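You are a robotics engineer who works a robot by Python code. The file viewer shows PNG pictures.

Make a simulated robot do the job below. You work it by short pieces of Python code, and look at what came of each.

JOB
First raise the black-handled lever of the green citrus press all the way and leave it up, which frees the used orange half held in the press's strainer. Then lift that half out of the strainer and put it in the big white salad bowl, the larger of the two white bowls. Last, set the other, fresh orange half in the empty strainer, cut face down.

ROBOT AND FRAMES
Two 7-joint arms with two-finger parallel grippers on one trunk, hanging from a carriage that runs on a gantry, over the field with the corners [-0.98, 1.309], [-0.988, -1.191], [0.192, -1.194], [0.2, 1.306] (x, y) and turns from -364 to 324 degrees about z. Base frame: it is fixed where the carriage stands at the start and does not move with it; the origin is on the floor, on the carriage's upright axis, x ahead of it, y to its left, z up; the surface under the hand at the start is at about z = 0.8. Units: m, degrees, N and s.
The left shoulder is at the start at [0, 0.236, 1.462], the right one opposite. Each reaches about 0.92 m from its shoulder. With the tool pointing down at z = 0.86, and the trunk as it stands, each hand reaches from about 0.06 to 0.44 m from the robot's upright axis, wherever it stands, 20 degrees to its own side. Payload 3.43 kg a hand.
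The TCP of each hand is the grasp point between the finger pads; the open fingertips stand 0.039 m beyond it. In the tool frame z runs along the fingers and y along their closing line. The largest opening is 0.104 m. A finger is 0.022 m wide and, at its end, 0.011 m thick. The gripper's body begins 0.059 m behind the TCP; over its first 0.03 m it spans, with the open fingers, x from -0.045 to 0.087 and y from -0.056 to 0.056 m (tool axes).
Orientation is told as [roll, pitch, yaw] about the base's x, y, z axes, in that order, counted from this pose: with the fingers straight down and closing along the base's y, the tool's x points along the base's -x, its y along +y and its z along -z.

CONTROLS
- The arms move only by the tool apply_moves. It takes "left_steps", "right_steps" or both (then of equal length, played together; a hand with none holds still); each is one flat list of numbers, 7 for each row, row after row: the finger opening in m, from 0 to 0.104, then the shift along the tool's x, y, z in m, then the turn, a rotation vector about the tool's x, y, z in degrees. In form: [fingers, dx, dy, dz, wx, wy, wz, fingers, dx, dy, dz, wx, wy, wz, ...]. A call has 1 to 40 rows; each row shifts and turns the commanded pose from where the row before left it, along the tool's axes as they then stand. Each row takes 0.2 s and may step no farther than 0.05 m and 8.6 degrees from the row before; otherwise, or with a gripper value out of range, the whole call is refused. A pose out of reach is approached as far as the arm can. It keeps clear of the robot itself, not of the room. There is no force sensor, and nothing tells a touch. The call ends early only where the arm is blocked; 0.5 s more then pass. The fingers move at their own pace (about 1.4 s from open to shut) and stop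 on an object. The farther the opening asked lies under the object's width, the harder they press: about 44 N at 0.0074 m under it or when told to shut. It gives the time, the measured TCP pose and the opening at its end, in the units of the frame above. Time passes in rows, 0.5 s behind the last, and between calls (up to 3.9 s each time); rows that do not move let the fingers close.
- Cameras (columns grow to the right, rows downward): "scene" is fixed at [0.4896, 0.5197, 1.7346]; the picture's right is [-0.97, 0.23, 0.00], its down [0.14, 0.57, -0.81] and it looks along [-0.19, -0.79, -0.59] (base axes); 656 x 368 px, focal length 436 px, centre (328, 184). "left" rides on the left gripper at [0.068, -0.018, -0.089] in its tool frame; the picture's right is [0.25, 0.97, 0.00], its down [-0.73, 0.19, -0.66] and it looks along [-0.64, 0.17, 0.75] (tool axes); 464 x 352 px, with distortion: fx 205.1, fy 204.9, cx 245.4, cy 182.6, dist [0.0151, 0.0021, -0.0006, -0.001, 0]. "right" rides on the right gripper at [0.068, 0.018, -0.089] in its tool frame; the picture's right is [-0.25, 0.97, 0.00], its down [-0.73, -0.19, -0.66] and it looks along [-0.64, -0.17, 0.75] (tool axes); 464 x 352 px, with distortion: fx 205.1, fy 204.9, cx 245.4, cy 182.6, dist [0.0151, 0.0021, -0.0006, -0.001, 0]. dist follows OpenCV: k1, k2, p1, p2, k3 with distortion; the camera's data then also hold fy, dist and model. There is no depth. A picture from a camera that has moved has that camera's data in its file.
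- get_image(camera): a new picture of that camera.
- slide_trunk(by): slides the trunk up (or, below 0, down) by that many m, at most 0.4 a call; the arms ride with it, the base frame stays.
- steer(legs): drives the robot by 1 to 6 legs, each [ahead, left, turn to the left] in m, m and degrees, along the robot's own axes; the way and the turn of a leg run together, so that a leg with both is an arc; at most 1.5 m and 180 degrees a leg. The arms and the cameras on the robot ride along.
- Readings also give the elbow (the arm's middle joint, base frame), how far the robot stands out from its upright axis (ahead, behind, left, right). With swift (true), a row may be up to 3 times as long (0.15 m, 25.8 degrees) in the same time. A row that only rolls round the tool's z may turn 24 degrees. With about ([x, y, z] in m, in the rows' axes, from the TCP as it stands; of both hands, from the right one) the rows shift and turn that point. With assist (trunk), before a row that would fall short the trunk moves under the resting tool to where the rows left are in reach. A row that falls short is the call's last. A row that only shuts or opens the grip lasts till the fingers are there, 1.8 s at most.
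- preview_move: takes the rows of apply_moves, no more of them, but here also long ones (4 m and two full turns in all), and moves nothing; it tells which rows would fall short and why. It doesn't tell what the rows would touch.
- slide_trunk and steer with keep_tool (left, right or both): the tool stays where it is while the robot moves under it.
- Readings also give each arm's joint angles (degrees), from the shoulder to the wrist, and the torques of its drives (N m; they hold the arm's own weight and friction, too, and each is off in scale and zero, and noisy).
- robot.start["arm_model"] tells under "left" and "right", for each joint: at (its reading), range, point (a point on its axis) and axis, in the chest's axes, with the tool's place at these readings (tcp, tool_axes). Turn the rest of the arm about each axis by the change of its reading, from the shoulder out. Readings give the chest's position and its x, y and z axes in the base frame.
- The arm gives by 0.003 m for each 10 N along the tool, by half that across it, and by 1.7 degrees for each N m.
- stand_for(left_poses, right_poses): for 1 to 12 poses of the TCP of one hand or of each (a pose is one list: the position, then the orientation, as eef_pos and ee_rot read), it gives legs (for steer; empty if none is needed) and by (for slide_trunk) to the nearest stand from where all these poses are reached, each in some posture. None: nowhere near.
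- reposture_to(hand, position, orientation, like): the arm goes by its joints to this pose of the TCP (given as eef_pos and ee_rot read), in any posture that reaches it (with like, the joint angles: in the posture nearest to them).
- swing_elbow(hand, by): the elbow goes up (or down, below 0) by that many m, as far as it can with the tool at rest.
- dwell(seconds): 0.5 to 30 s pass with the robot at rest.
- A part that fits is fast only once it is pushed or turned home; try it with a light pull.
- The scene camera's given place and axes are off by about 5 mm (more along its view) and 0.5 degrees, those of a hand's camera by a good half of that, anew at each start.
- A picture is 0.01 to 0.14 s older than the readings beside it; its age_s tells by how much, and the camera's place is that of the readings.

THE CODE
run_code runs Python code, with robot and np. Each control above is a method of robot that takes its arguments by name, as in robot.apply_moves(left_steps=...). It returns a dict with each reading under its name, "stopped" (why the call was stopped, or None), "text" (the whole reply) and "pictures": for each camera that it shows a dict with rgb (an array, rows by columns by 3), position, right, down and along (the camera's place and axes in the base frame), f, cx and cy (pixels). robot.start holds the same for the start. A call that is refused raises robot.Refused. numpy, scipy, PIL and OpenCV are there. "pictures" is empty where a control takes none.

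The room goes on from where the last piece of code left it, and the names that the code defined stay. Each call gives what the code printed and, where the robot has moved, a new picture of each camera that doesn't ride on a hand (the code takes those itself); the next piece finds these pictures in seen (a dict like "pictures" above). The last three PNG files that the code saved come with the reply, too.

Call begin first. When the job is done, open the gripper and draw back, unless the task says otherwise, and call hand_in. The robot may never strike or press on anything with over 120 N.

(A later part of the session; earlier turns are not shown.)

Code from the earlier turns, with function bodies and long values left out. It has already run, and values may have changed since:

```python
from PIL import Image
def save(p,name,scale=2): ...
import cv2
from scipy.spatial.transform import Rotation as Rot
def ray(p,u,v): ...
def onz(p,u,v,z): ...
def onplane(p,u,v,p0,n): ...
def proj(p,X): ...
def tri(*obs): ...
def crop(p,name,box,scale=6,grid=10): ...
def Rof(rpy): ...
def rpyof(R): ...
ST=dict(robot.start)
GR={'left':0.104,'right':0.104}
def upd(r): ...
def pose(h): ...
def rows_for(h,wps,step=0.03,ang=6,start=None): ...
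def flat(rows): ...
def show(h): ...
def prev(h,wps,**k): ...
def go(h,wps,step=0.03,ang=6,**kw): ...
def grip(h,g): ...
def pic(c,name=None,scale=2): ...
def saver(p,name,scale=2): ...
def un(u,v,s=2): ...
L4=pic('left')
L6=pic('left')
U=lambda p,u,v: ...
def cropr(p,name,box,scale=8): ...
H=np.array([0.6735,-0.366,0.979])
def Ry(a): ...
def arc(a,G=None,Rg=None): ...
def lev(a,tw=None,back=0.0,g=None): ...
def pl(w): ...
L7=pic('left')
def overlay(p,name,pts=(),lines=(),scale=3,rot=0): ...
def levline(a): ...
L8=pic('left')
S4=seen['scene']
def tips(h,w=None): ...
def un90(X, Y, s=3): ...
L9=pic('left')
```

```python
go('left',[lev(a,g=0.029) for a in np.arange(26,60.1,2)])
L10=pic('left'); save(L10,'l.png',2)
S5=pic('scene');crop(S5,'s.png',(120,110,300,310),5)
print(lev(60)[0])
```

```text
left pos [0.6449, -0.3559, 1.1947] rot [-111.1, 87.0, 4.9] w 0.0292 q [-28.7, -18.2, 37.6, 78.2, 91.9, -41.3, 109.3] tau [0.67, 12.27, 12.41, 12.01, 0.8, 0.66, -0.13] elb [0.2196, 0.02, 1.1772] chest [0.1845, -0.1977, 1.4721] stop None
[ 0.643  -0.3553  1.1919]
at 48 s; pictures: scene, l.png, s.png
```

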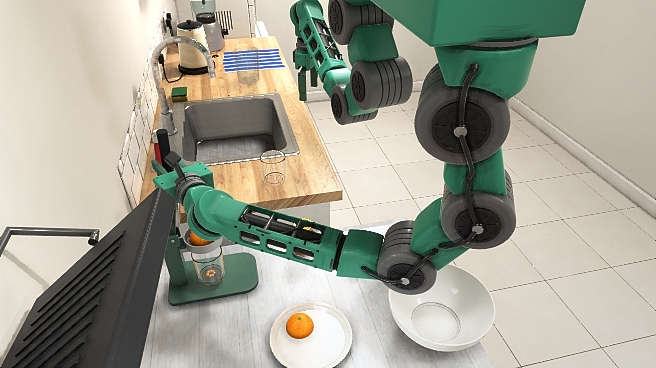

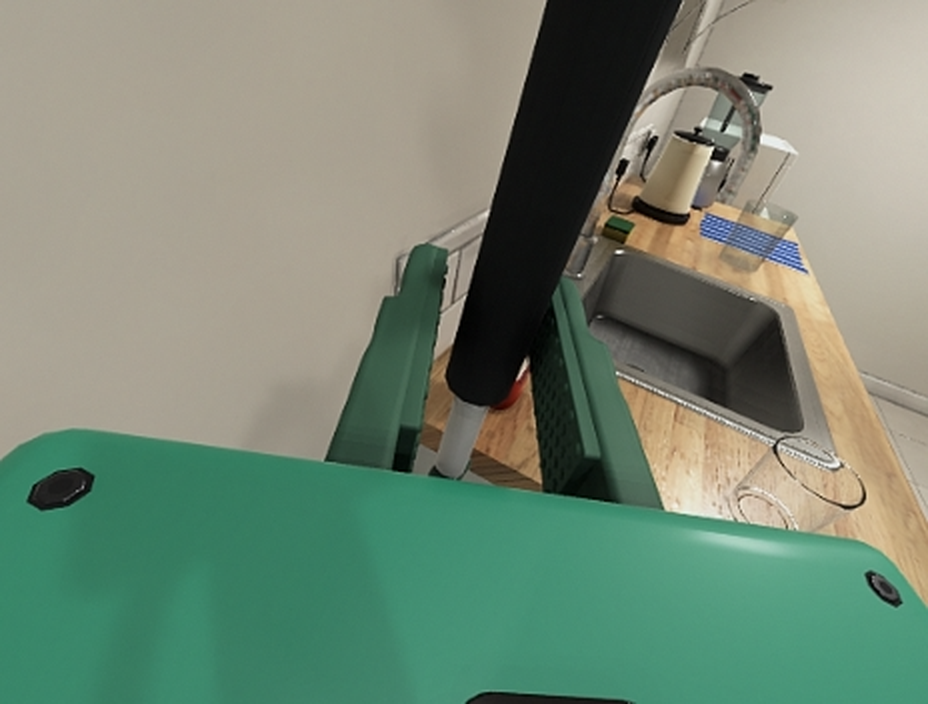

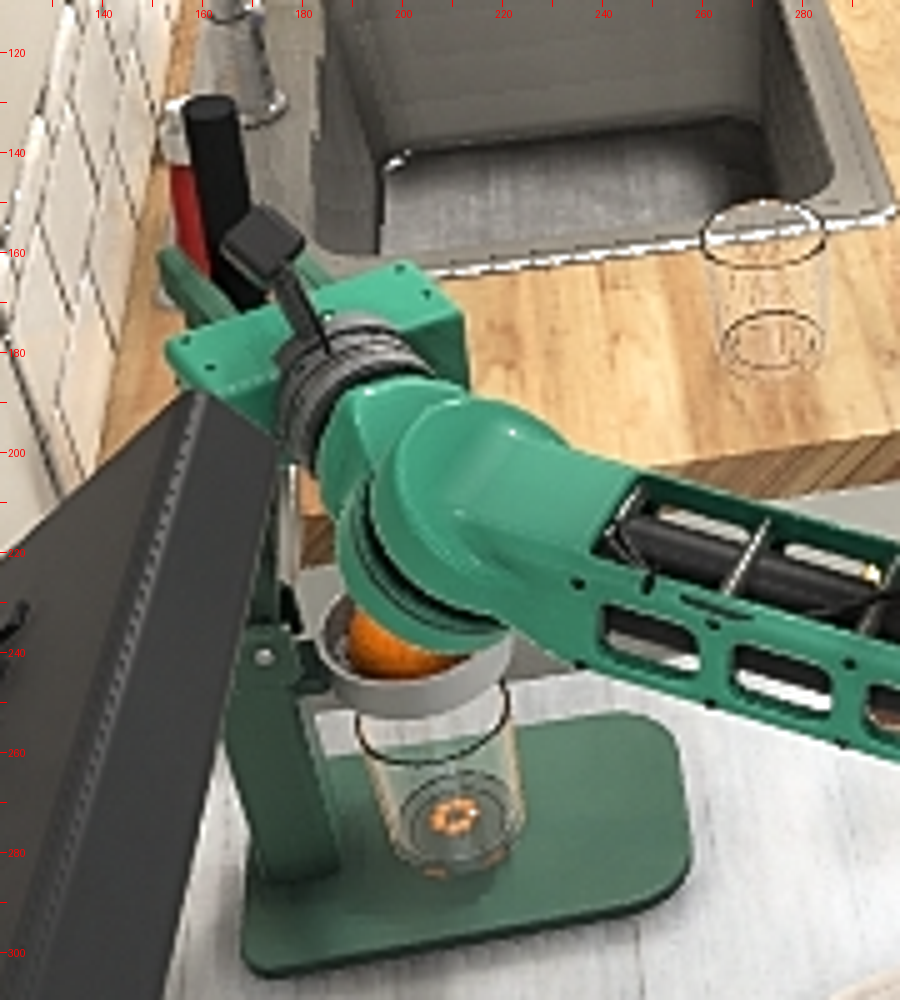

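```python
def gray(p): return cv2.cvtColor(p['rgb'],cv2.COLOR_RGB2GRAY).astype(np.float32)
def shift(p,ref,box):
    a=gray(ref)[box[1]:box[3],box[0]:box[2]]; b=gray(p)[box[1]:box[3],box[0]:box[2]]
    W=np.eye(2,3,dtype=np.float32)
    try:
        _,W=cv2.findTransformECC(a,b,W,cv2.MOTION_TRANSLATION,(3,50,1e-5),None,3); return W[:,2]
    except Exception as e: return np.array([np.nan,np.nan])
def edges(p,v):
    g=gray(p)[v-1:v+2].mean(0); i=np.where(g[225:360]<55)[0]+225
    return (i.min(),i.max())
def quiet(h,wps,**k):
    rows=rows_for(h,wps,**k); r=upd(robot.apply_moves(**{h+'_steps':flat(rows)})); GR[h]=rows[-1][0]; return r
def mon(a):
    l=pic('left'); s=pic('scene'); P,R=pose('left'); Pd,Rd=lev(a)
    print(a,'err',(R.T@(P-Pd))*1000,np.degrees(Rot.from_matrix(Rd.T@R).as_rotvec()).round(1),'tau',ST['left_joint torques'],'edge',edges(l,30),edges(l,90),'press',shift(s,S5,(190,255,262,300)).round(2),shift(s,S5,(166,248,190,306)).round(2),ST['stopped'])
    return l,s
mon(60)
for a in (62,64,66,68,70,72):
    quiet('left',[lev(a,g=0.029)],ang=1.5); l,s=mon(a)
    if np.abs(shift(s,S5,(190,255,262,300))).max()>0.3: break
save(l,'l.png'); crop(s,'s.png',(100,110,280,310),5)
```

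```text
60 err [ 2.6996 -1.5542  1.4629] [-0.4 -0.2  0.1] tau [0.67, 12.27, 12.41, 12.01, 0.8, 0.66, -0.13] edge (np.int64(266), np.int64(326)) (np.int64(249), np.int64(308)) press [ 0. -0.] [0.   0.01] None
62 err [ 0.1735  0.2255 -0.2539] [0.4 0.2 0. ] tau [2.1, 11.99, 11.7, 11.4, 0.63, 0.47, -0.16] edge (np.int64(267), np.int64(328)) (np.int64(250), np.int64(324)) press [-0.01  0.  ] [-0.03 -0.02] None
64 err [-0.5173  0.1863 -0.2001] [ 0.2 -0.   0.4] tau [1.86, 13.08, 12.86, 11.76, 0.76, 0.52, -0.19] edge (np.int64(266), np.int64(326)) (np.int64(249), np.int64(327)) press [-0.  0.] [-0.03 -0.02] None
66 err [ 0.5935 -0.3514  0.6909] [-0.3  0.1 -0.5] tau [1.07, 12.18, 13.56, 13.05, 0.76, 0.62, -0.08] edge (np.int64(267), np.int64(328)) (np.int64(250), np.int64(326)) press [-0.  0.] [-0.06 -0.03] None
68 err [-1.2839  1.1556 -1.8322] [0.  0.  0.2] tau [1.48, 12.48, 14.05, 12.0, 0.51, 0.63, -0.03] edge (np.int64(266), np.int64(326)) (np.int64(249), np.int64(331)) press [-0.    0.01] [-0.06 -0.01] None
70 err [0.1215 0.5079 0.2747] [ 0.1 -0.  -0.1] tau [1.0, 12.86, 14.23, 12.38, 0.59, 0.67, -0.22] edge (np.int64(264), np.int64(325)) (np.int64(248), np.int64(335)) press [-0. -0.] [-0.04 -0.06] None
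72 err [ 0.4047 -0.2114 -0.4651] [-0.1 -0.1  0.1] tau [1.07, 13.25, 13.6, 12.11, 0.6, 0.55, 0.04] edge (np.int64(265), np.int64(325)) (np.int64(249), np.int64(333)) press [-0.01 -0.  ] [-0.05 -0.06] None
at 53 s; pictures: scene, l.png, s.png
```

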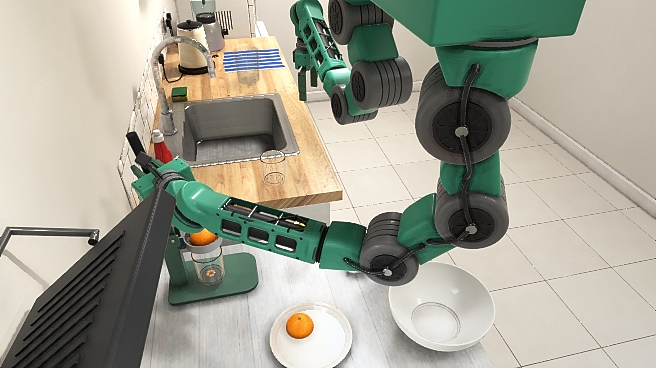

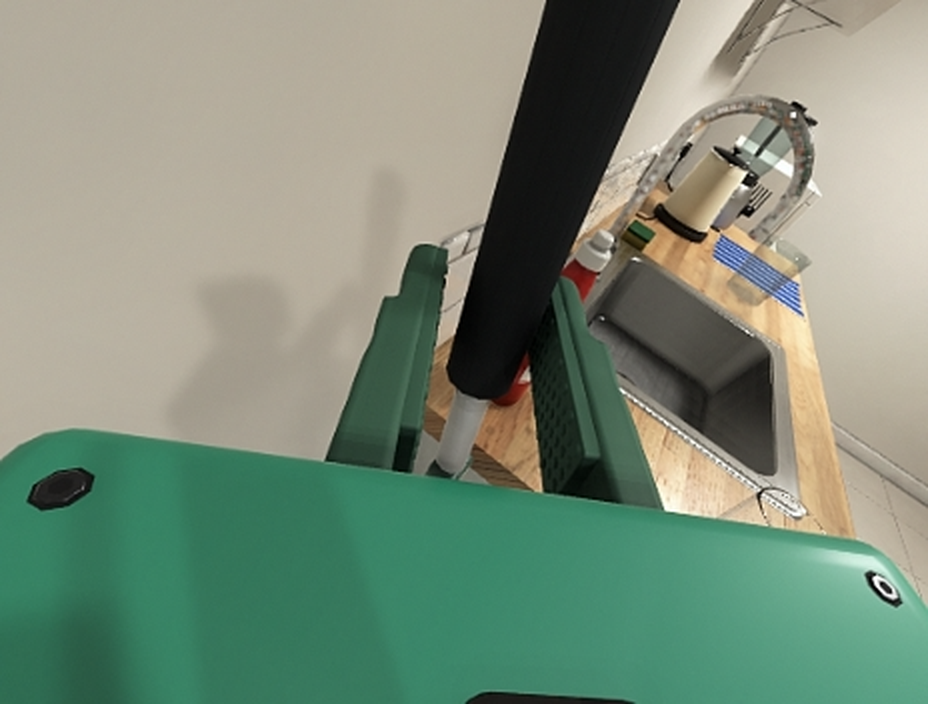

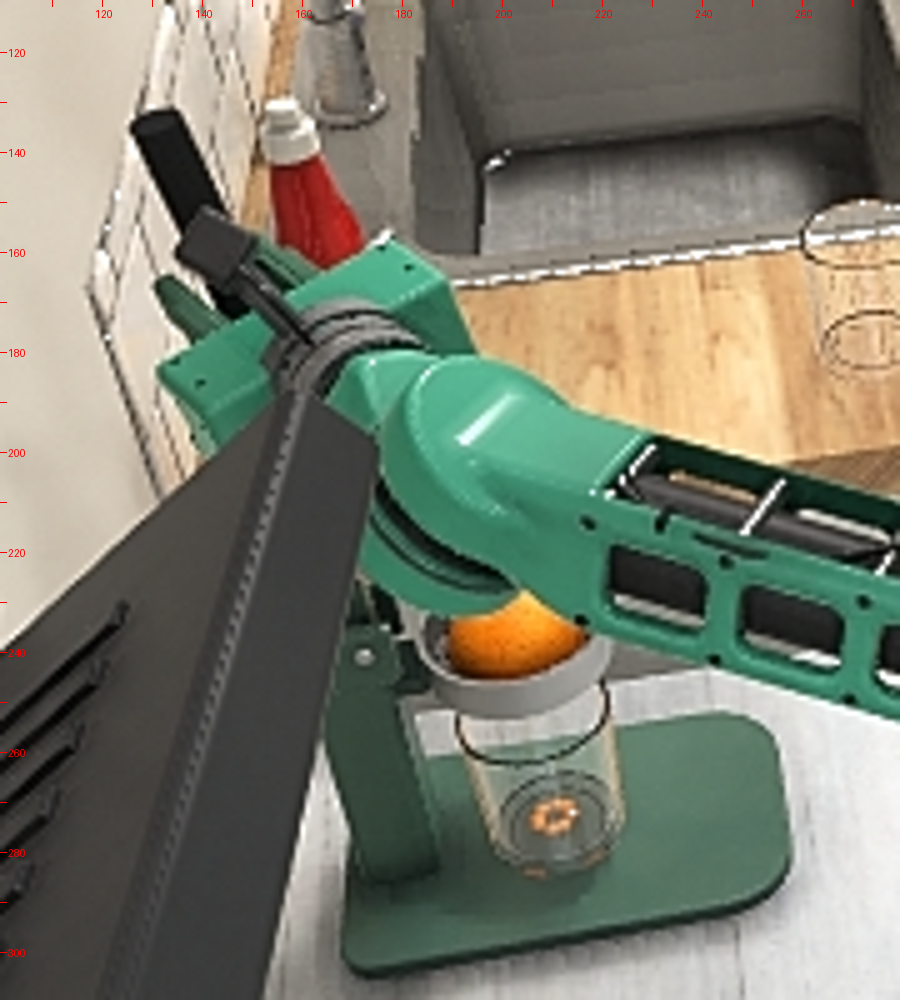

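```python
for a in (73.5,75,76.5,78,79.5,81):
    quiet('left',[lev(a,g=0.029)],ang=1.0); l,s=mon(a)
    P,R=pose('left'); e=R.T@(P-lev(a)[0])
    if np.abs(shift(s,S5,(190,255,262,300))).max()>0.25 or e[1]>0.002 or ST['left_joint torques'][0]<-1 or edges(l,30)[0]<258: break
save(l,'l.png'); crop(s,'s.png',(90,110,270,310),5)
```

```text
73.5 err [ 1.0711 -0.3875  0.5622] [-0.1  0.1  0. ] tau [0.95, 14.04, 13.98, 12.03, 0.62, 0.48, -0.06] edge (np.int64(260), np.int64(319)) (np.int64(245), np.int64(333)) press [-0. -0.] [-0.04 -0.09] None
75 err [-1.2176 -0.462  -0.8909] [ 0.2 -0.3  0. ] tau [0.0, 14.38, 13.62, 11.76, 0.56, 0.57, 0.07] edge (np.int64(245), np.int64(301)) (np.int64(233), np.int64(280)) press [-0.01  0.  ] [-0.07 -0.11] None
at 54 s; pictures: scene, l.png, s.png
```

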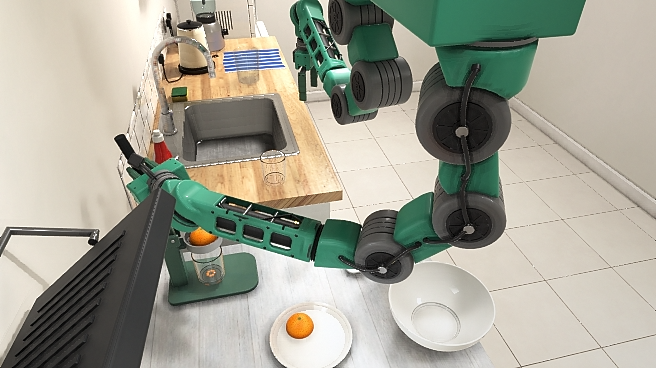

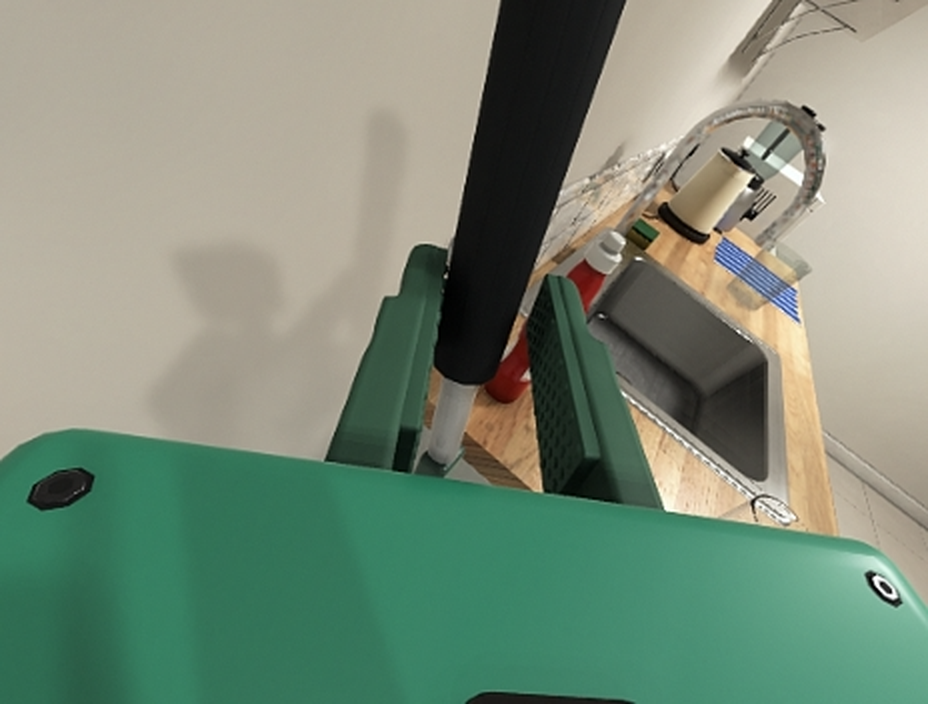

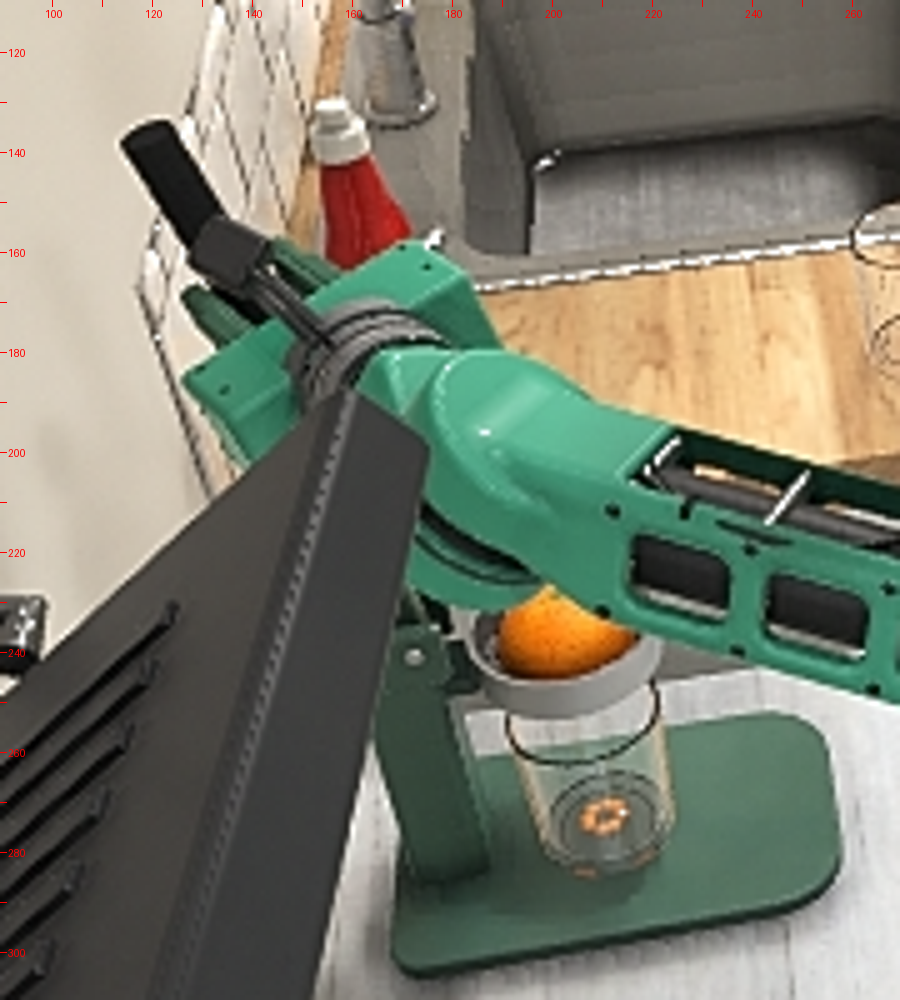

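```python
for a in (76.5,78,79.5,81,82.5,84):
    quiet('left',[lev(a,g=0.029)],ang=1.0); l,s=mon(a)
    if np.abs(shift(s,S5,(190,255,262,300))).max()>0.25 or edges(l,30)[0]>251: break
acur=a
save(l,'l.png'); crop(s,'s.png',(80,110,260,310),5)
```

```text
76.5 err [ 2.0117 -0.044   0.8322] [ 0.1  0.1 -0.1] tau [0.75, 14.78, 13.38, 11.98, 0.72, 0.63, -0.14] edge (np.int64(245), np.int64(302)) (np.int64(233), np.int64(281)) press [-0.    0.01] [-0.06 -0.12] None
78 err [-0.2923 -0.7531  0.1916] [-0.3 -0.1  0.2] tau [1.14, 15.02, 14.29, 11.02, 0.57, 0.58, -0.06] edge (np.int64(244), np.int64(300)) (np.int64(233), np.int64(280)) press [-0.01  0.01] [-0.07 -0.11] None
79.5 err [-0.9119 -0.2012  0.2228] [-0.1 -0.2 -0.2] tau [-0.34, 15.48, 14.73, 12.17, 0.65, 0.54, -0.12] edge (np.int64(246), np.int64(302)) (np.int64(233), np.int64(281)) press [-0.  0.] [-0.08 -0.12] None
81 err [ 0.1028  0.0256 -0.0231] [ 0.2  0.4 -0. ] tau [0.09, 15.63, 14.78, 12.63, 0.65, 0.67, -0.08] edge (np.int64(245), np.int64(301)) (np.int64(233), np.int64(329)) press [-0.  0.] [-0.06 -0.11] None
82.5 err [-1.2549 -0.9314  0.1818] [-0.3 -0.3 -0.2] tau [0.48, 16.29, 14.2, 12.13, 0.74, 0.56, -0.07] edge (np.int64(245), np.int64(301)) (np.int64(233), np.int64(281)) press [-0.01  0.  ] [-0.07 -0.11] None
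84 err [ 0.9715  0.4644 -0.6308] [-0.  -0.3  0.2] tau [1.54, 15.75, 14.52, 12.43, 0.72, 0.67, -0.1] edge (np.int64(250), np.int64(307)) (np.int64(237), np.int64(285)) press [-0.01  0.01] [-0.04 -0.09] None
at 59 s; pictures: scene, l.png, s.png
```

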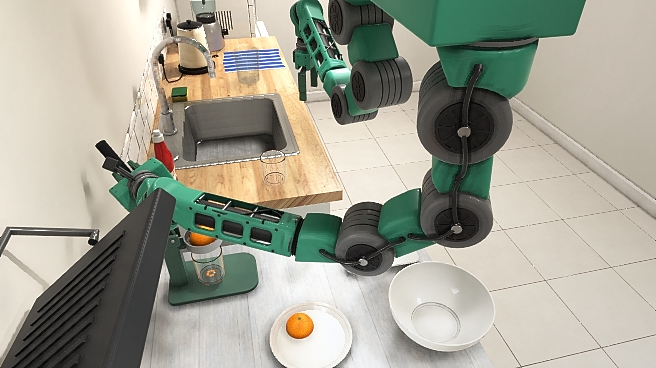

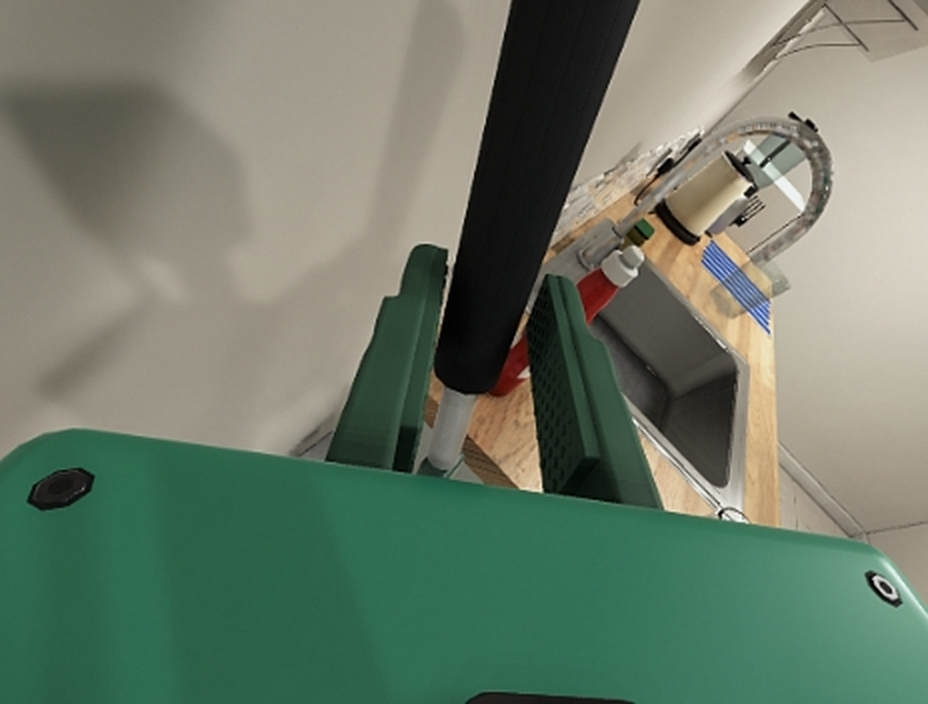

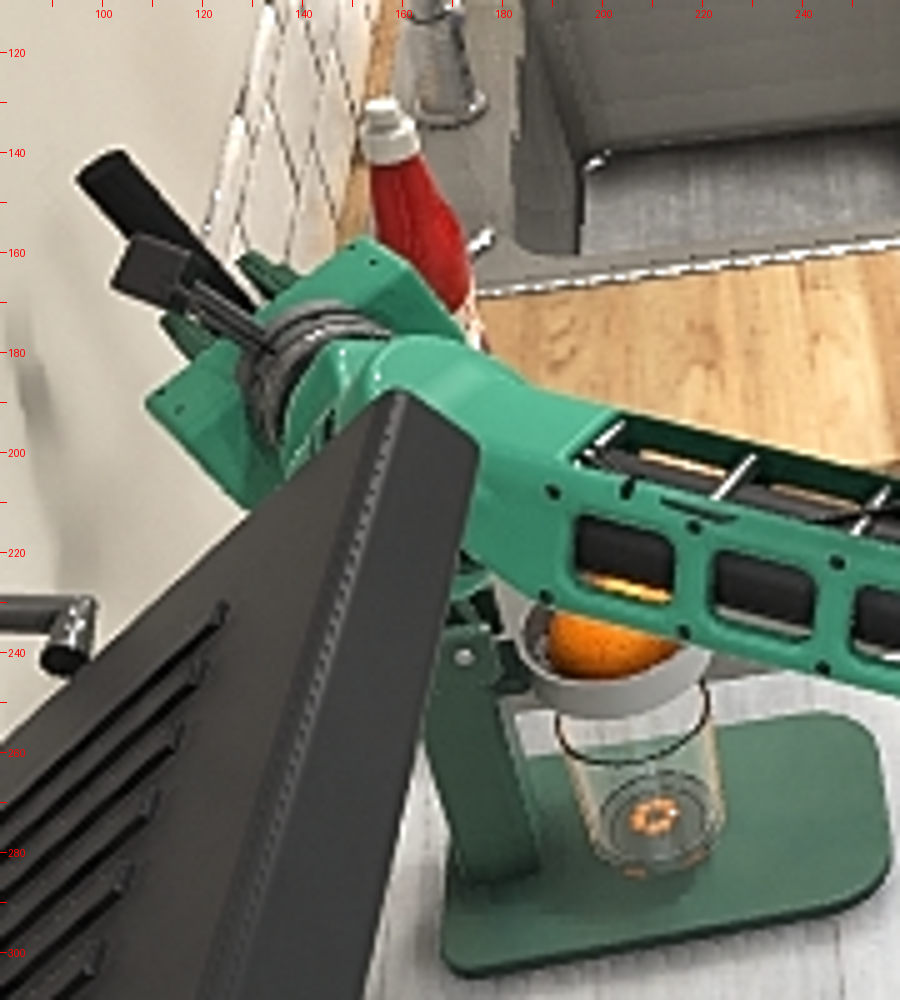

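```python
quiet('left',[lev(84.6,g=0.029)],ang=1.0); l,s=mon(84.6); Sstop=s
if edges(l,30)[0]>252:
    go('left',[lev(84.6,back=0.05,g=0.029)],step=0.008)
    l=pic('left','l.png'); s=pic('scene'); print('lever shift',shift(s,Sstop,(88,134,112,154)))
    go('left',[lev(84.6,back=0.10,g=0.029)],step=0.02)
crop(pic('scene'),'s.png',(80,110,260,310),5)
```

```text
84.6 err [1.6985 1.4464 0.3191] [ 0.1  0.3 -0.2] tau [0.76, 16.79, 14.52, 12.07, 0.64, 0.61, 0.01] edge (np.int64(259), np.int64(318)) (np.int64(244), np.int64(328)) press [-0.    0.01] [-0.04 -0.08] None
left pos [0.7088, -0.3115, 1.194] rot [60.5, 68.5, -179.2] w 0.0292 q [-21.1, -15.6, 49.6, 66.1, 78.0, -52.5, 148.5] tau [0.3, 14.32, 14.39, 11.38, 0.75, 0.71, -0.17] elb [0.2587, 0.0098, 1.203] chest [0.1847, -0.1978, 1.4721] stop None
lever shift [ 0.0045 -0.0212]
left pos [0.6876, -0.2688, 1.2043] rot [59.4, 68.6, 179.1] w 0.0292 q [-16.7, -23.7, 52.6, 73.3, 80.5, -58.9, 150.3] tau [0.73, 12.12, 13.23, 11.67, 0.97, 0.73, -0.23] elb [0.2287, 0.0217, 1.2009] chest [0.1847, -0.1978, 1.4721] stop None
at 63 s; pictures: scene, l.png, s.png
```

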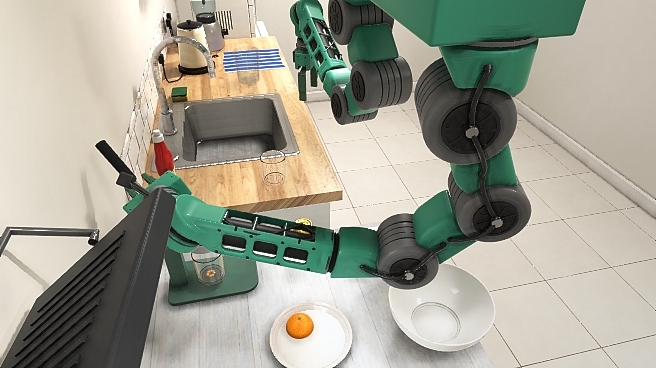

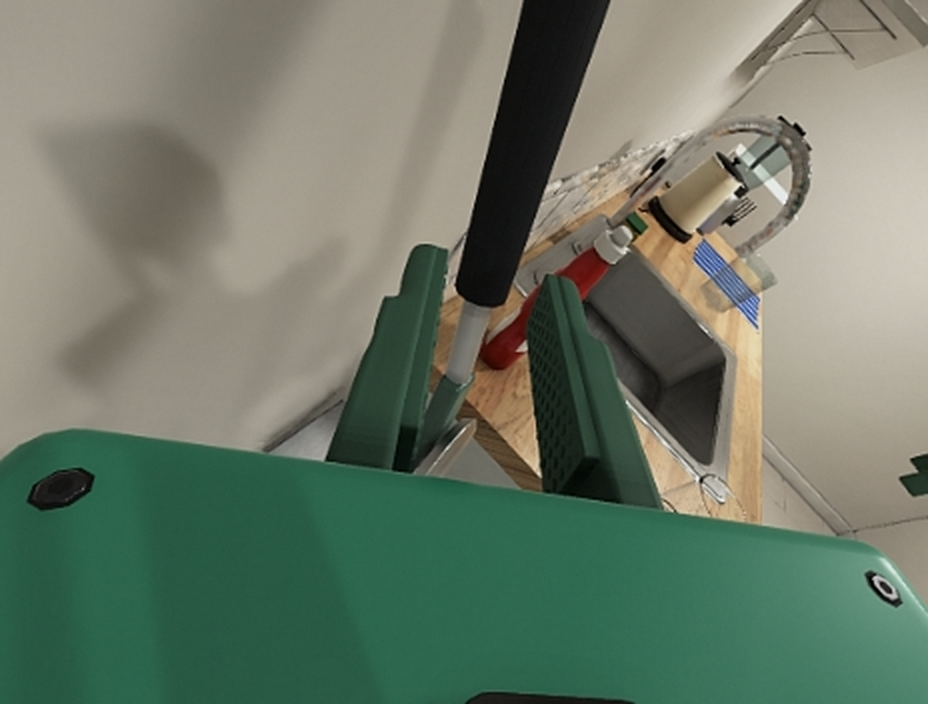

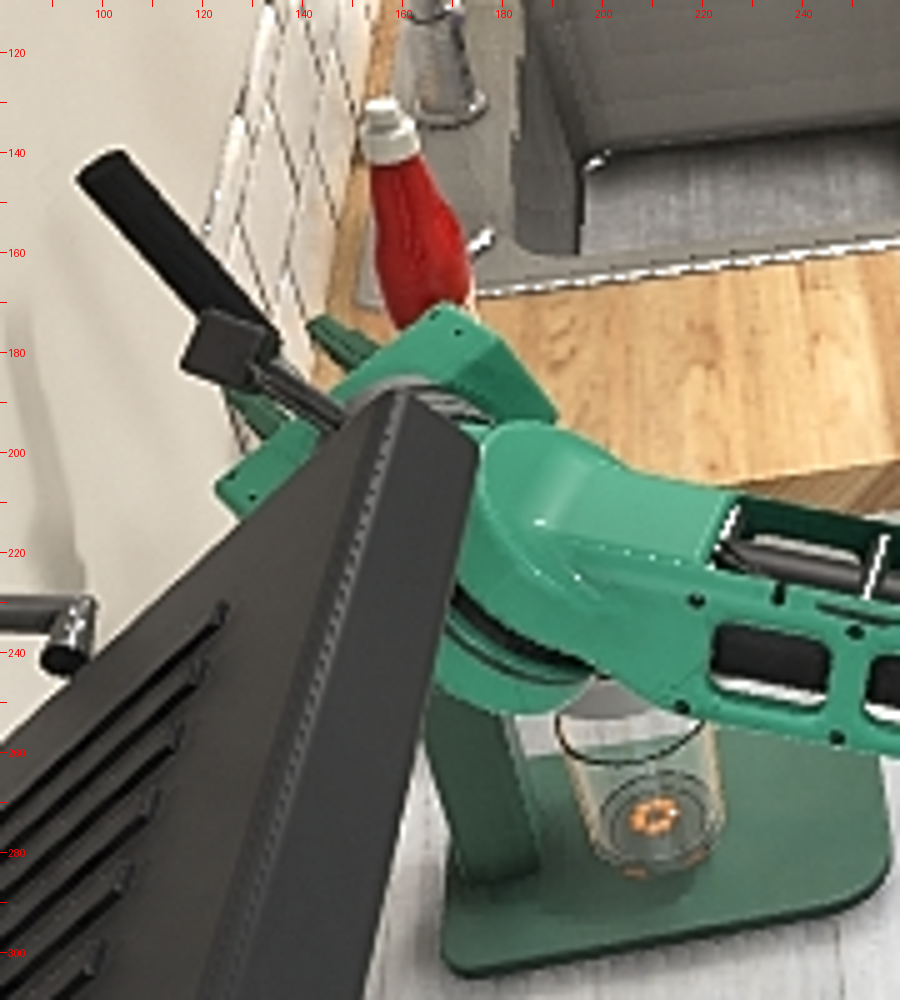

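```python
wp=[([0.56,-0.27,1.17],[-95,55,0],0.029),([0.54,-0.27,1.12],[-50,5,0],0.104),([0.54,-0.30,1.09],[-15,-15,0],0.104)]
r=prev('left',wp)
if 'every row' in r['text']:
    go('left',wp)
    L11=pic('left'); saver(L11,'l.png',3)
```

```text
every row is in reach
left pos [0.5407, -0.3002, 1.0903] rot [-15.1, -15.0, 0.2] w 0.1038 q [-43.0, -17.8, 41.7, 87.9, 36.8, -110.4, 77.1] tau [1.38, 11.34, 12.29, 10.78, 0.1, 0.28, -0.13] elb [0.2202, 0.0044, 1.188] chest [0.1846, -0.1976, 1.4721] stop None
at 69 s; pictures: scene, l.png
```

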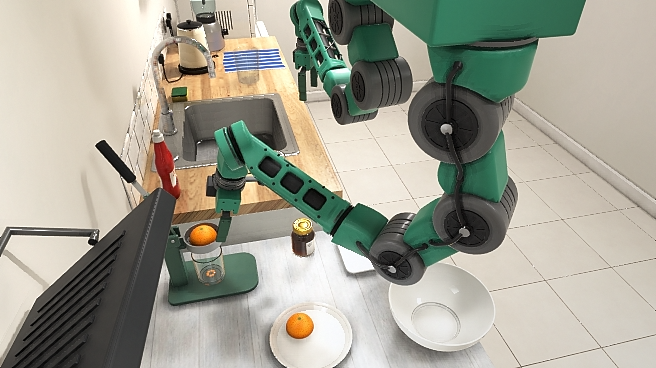

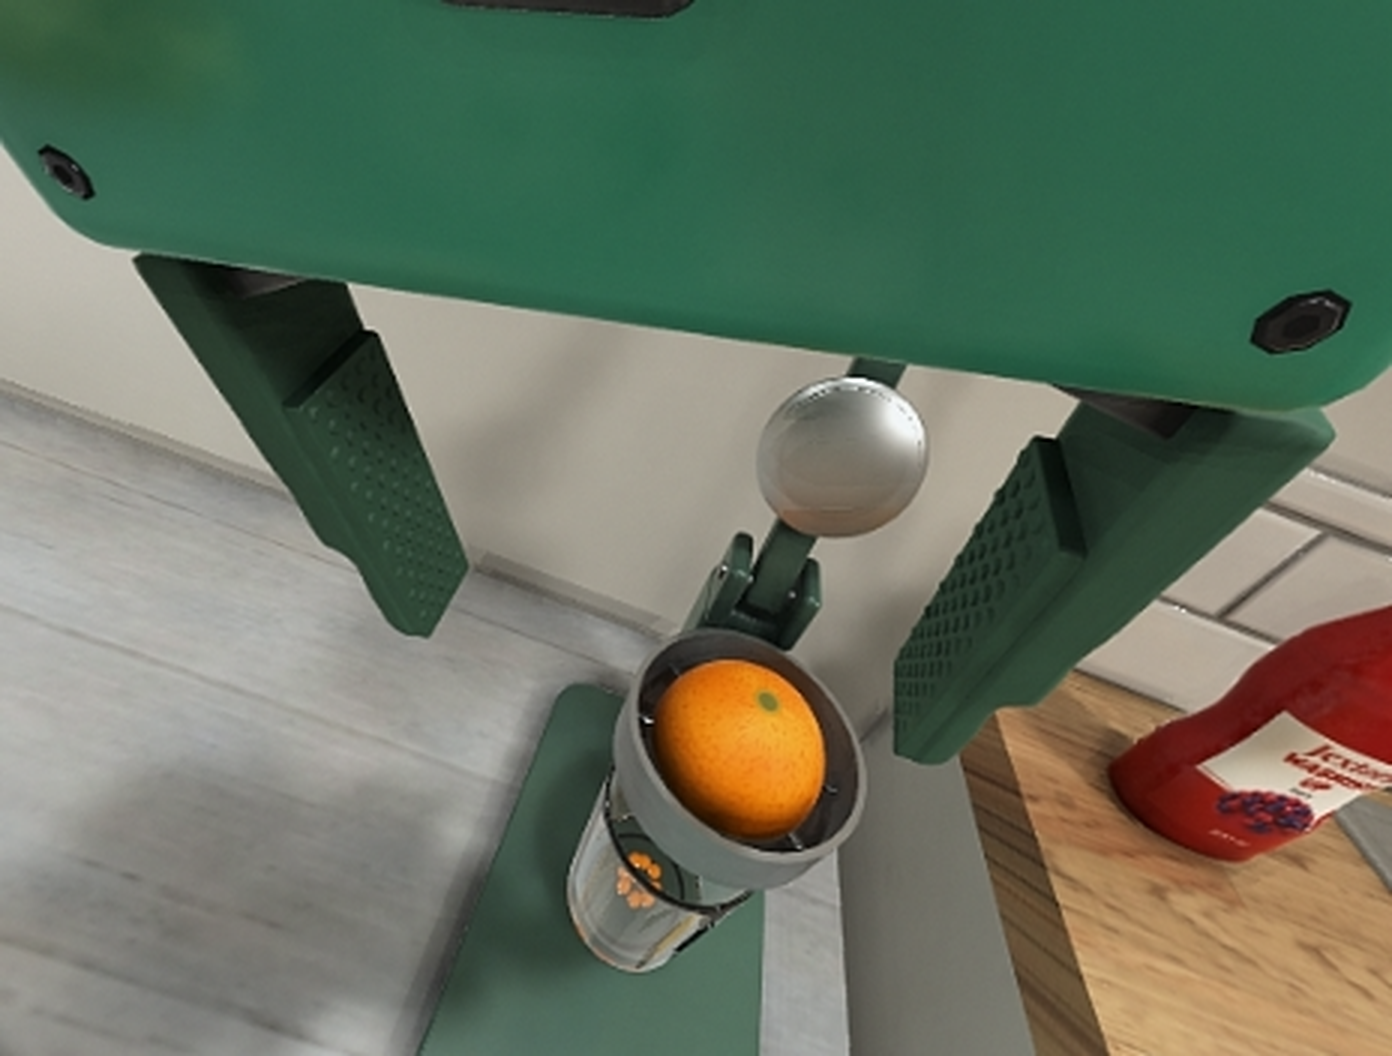

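```python
POS={}
def picp(name):
    p=pic('left'); p['tcp']=pose('left'); POS[name]=p; return p
go('left',[([0.59,-0.355,1.06],[0,0,0])])
L12=picp('12'); saver(L12,'a.png',3)
go('left',[([0.52,-0.36,1.04],[0,-25,-10]),([0.515,-0.36,0.985],[0,-50,-10])])
L13=picp('13'); saver(L13,'b.png',3)
wp=[([0.52,-0.30,1.0],[0,-50,-45]),([0.595,-0.265,0.985],[0,-50,-90])]
r=prev('left',wp)
if 'every row' in r['text']:
    go('left',wp); L14=picp('14'); saver(L14,'c.png',3)
```

```text
left pos [0.5884, -0.3555, 1.058] rot [0.2, 0.2, 0.2] w 0.1038 q [-44.1, 14.2, 36.5, 49.8, 44.4, -125.9, 88.7] tau [0.43, 20.22, 14.67, 11.57, -0.13, 0.11, -0.17] elb [0.3216, -0.0937, 1.2419] chest [0.1844, -0.1975, 1.4721] stop None
left pos [0.5158, -0.3608, 0.9868] rot [-0.5, -50.0, -9.8] w 0.1038 q [-65.2, -14.2, 25.8, 78.0, -23.4, -74.9, 87.3] tau [1.55, 10.71, 11.48, 11.82, -0.74, 0.1, -0.18] elb [0.196, 0.0097, 1.1652] chest [0.1846, -0.1977, 1.4721] stop None
every row is in reach
left pos [0.5941, -0.2644, 0.9836] rot [0.0, -49.7, -90.0] w 0.1038 q [-18.7, -8.9, 25.8, 71.9, 74.7, -89.3, -52.2] tau [1.14, 12.35, 12.83, 11.59, 0.88, 0.6, -0.05] elb [0.2394, 0.0196, 1.1685] chest [0.1844, -0.1977, 1.4721] stop None
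at 76 s; pictures: scene, a.png, b.png, c.png
```

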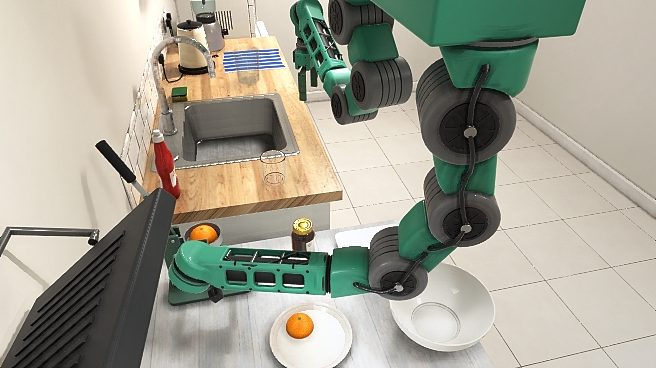

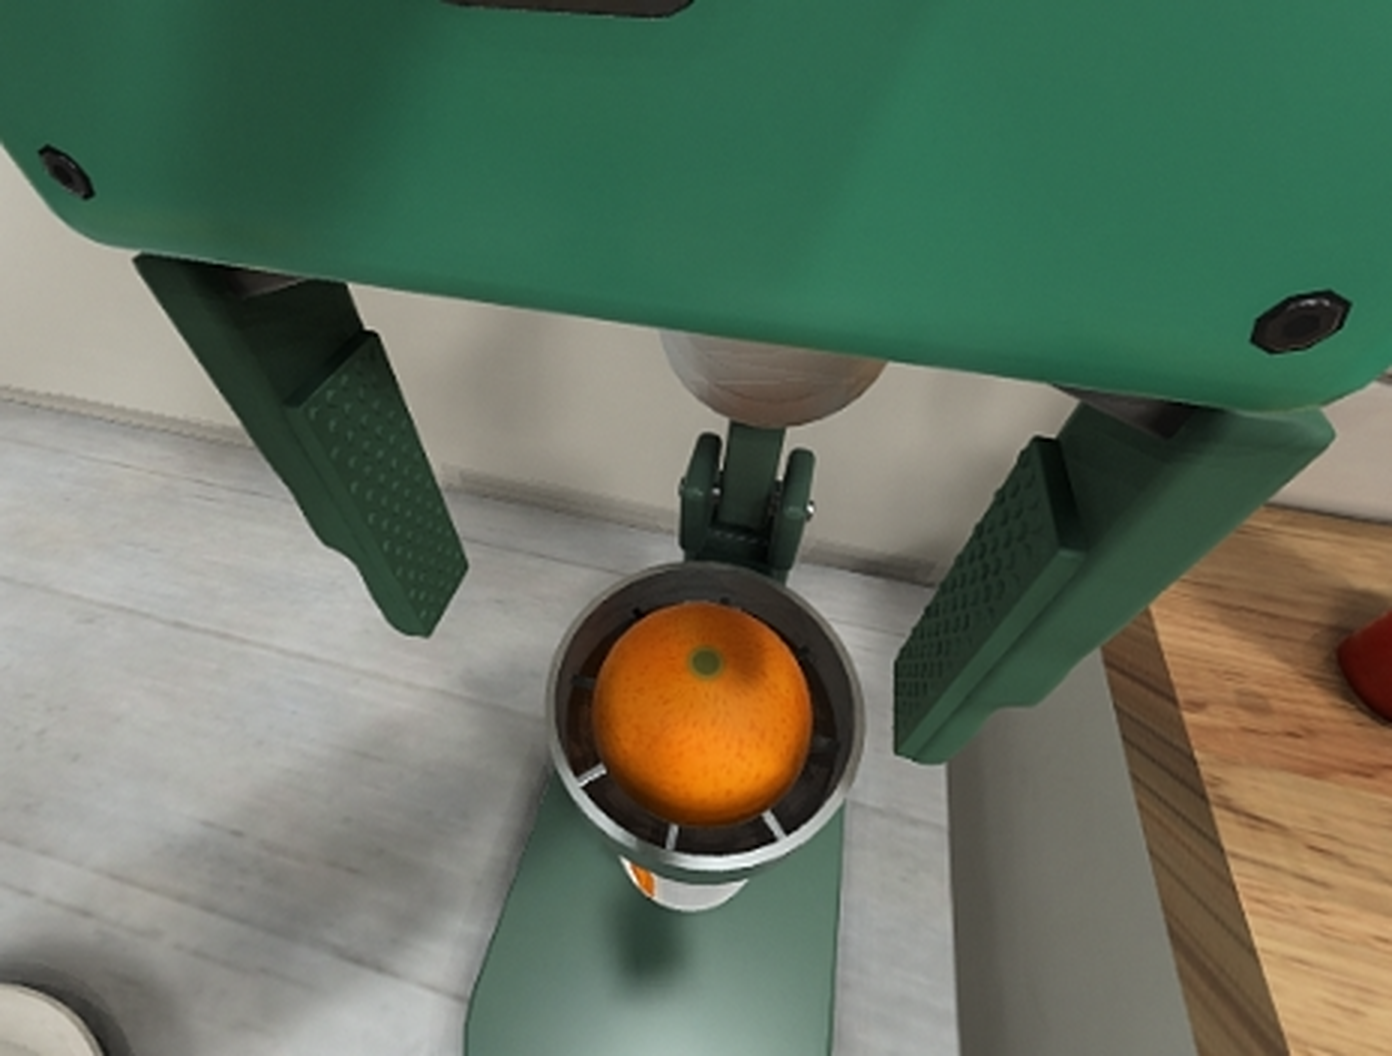

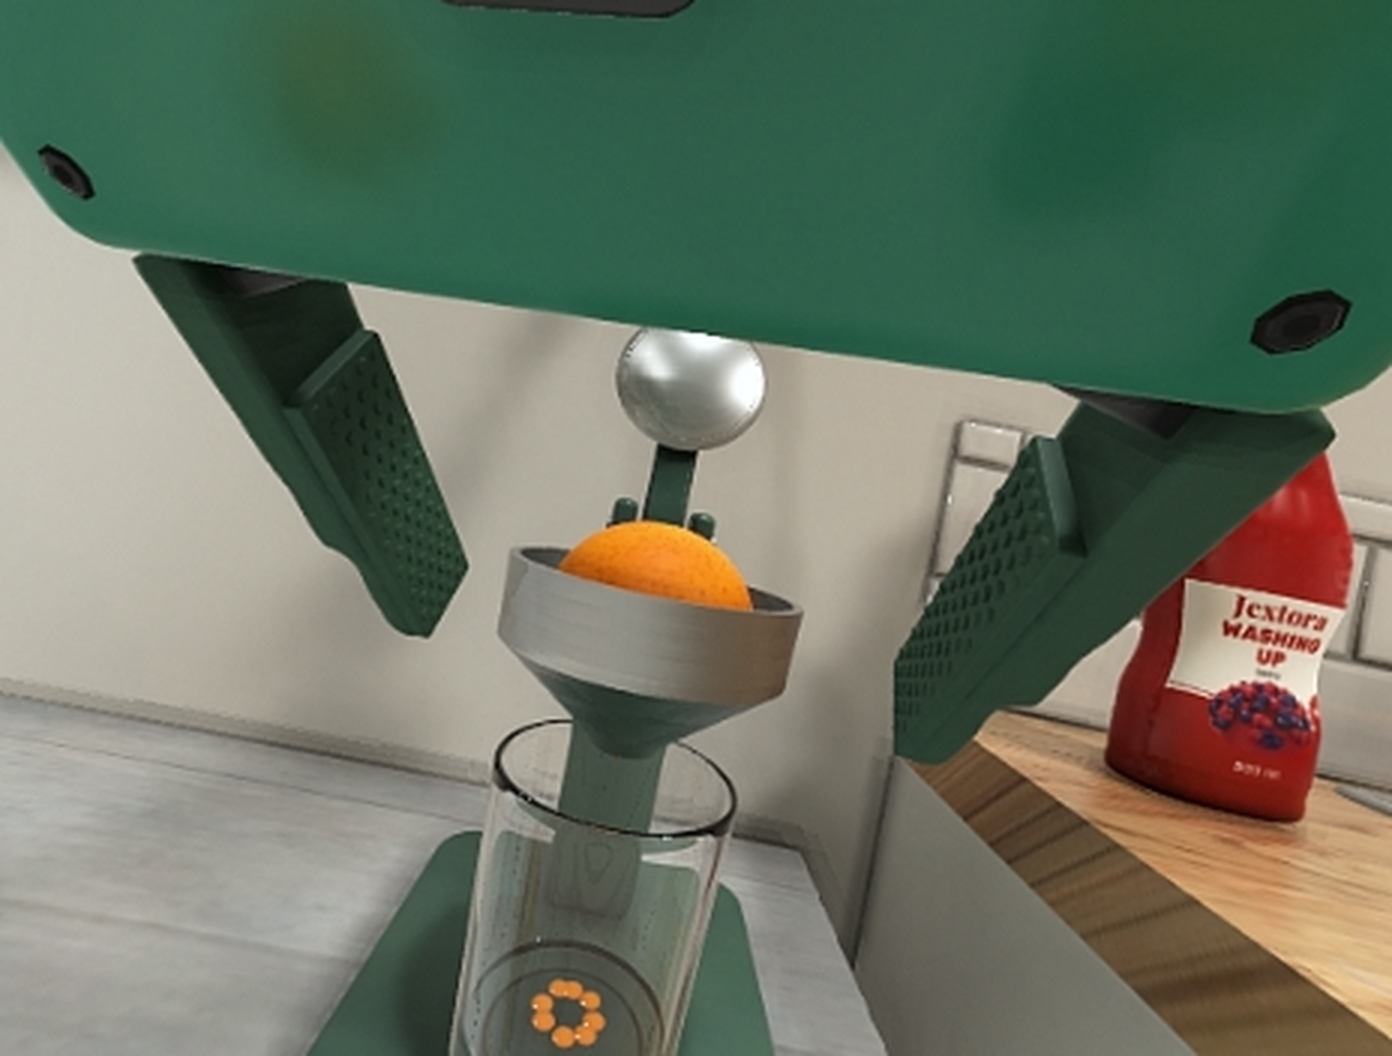

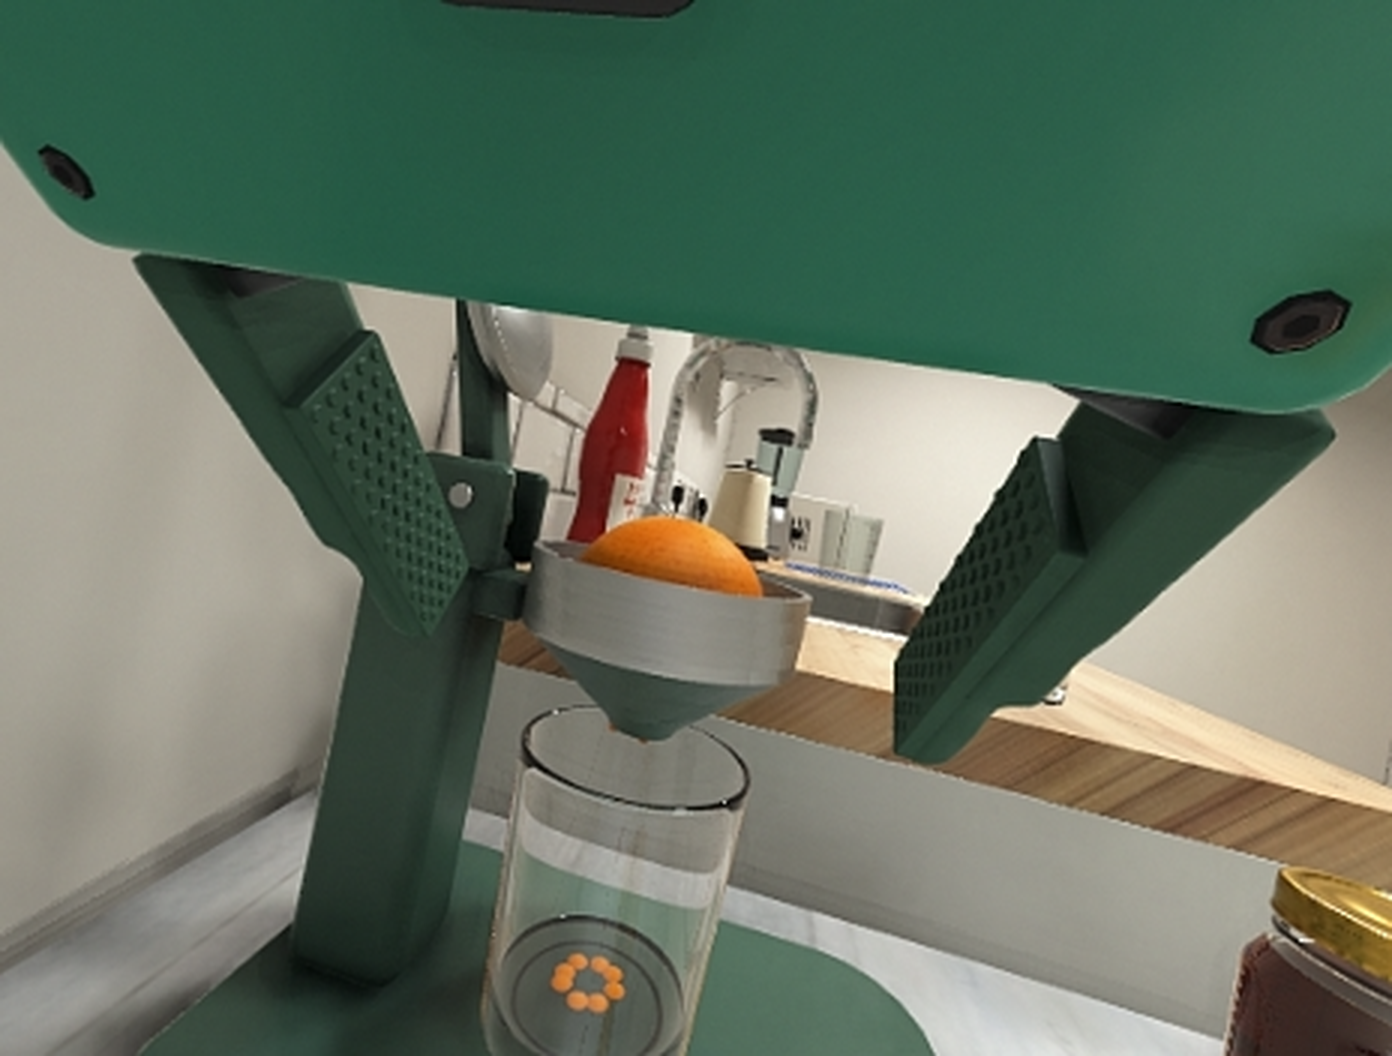

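```python
cropr(L12,'a.png',(170,175,300,305),9)
cropr(L13,'b.png',(155,160,285,260),9)
cropr(L14,'c.png',(140,150,285,255),9)
```

```text
at 76 s; pictures: a.png, b.png, c.png
```

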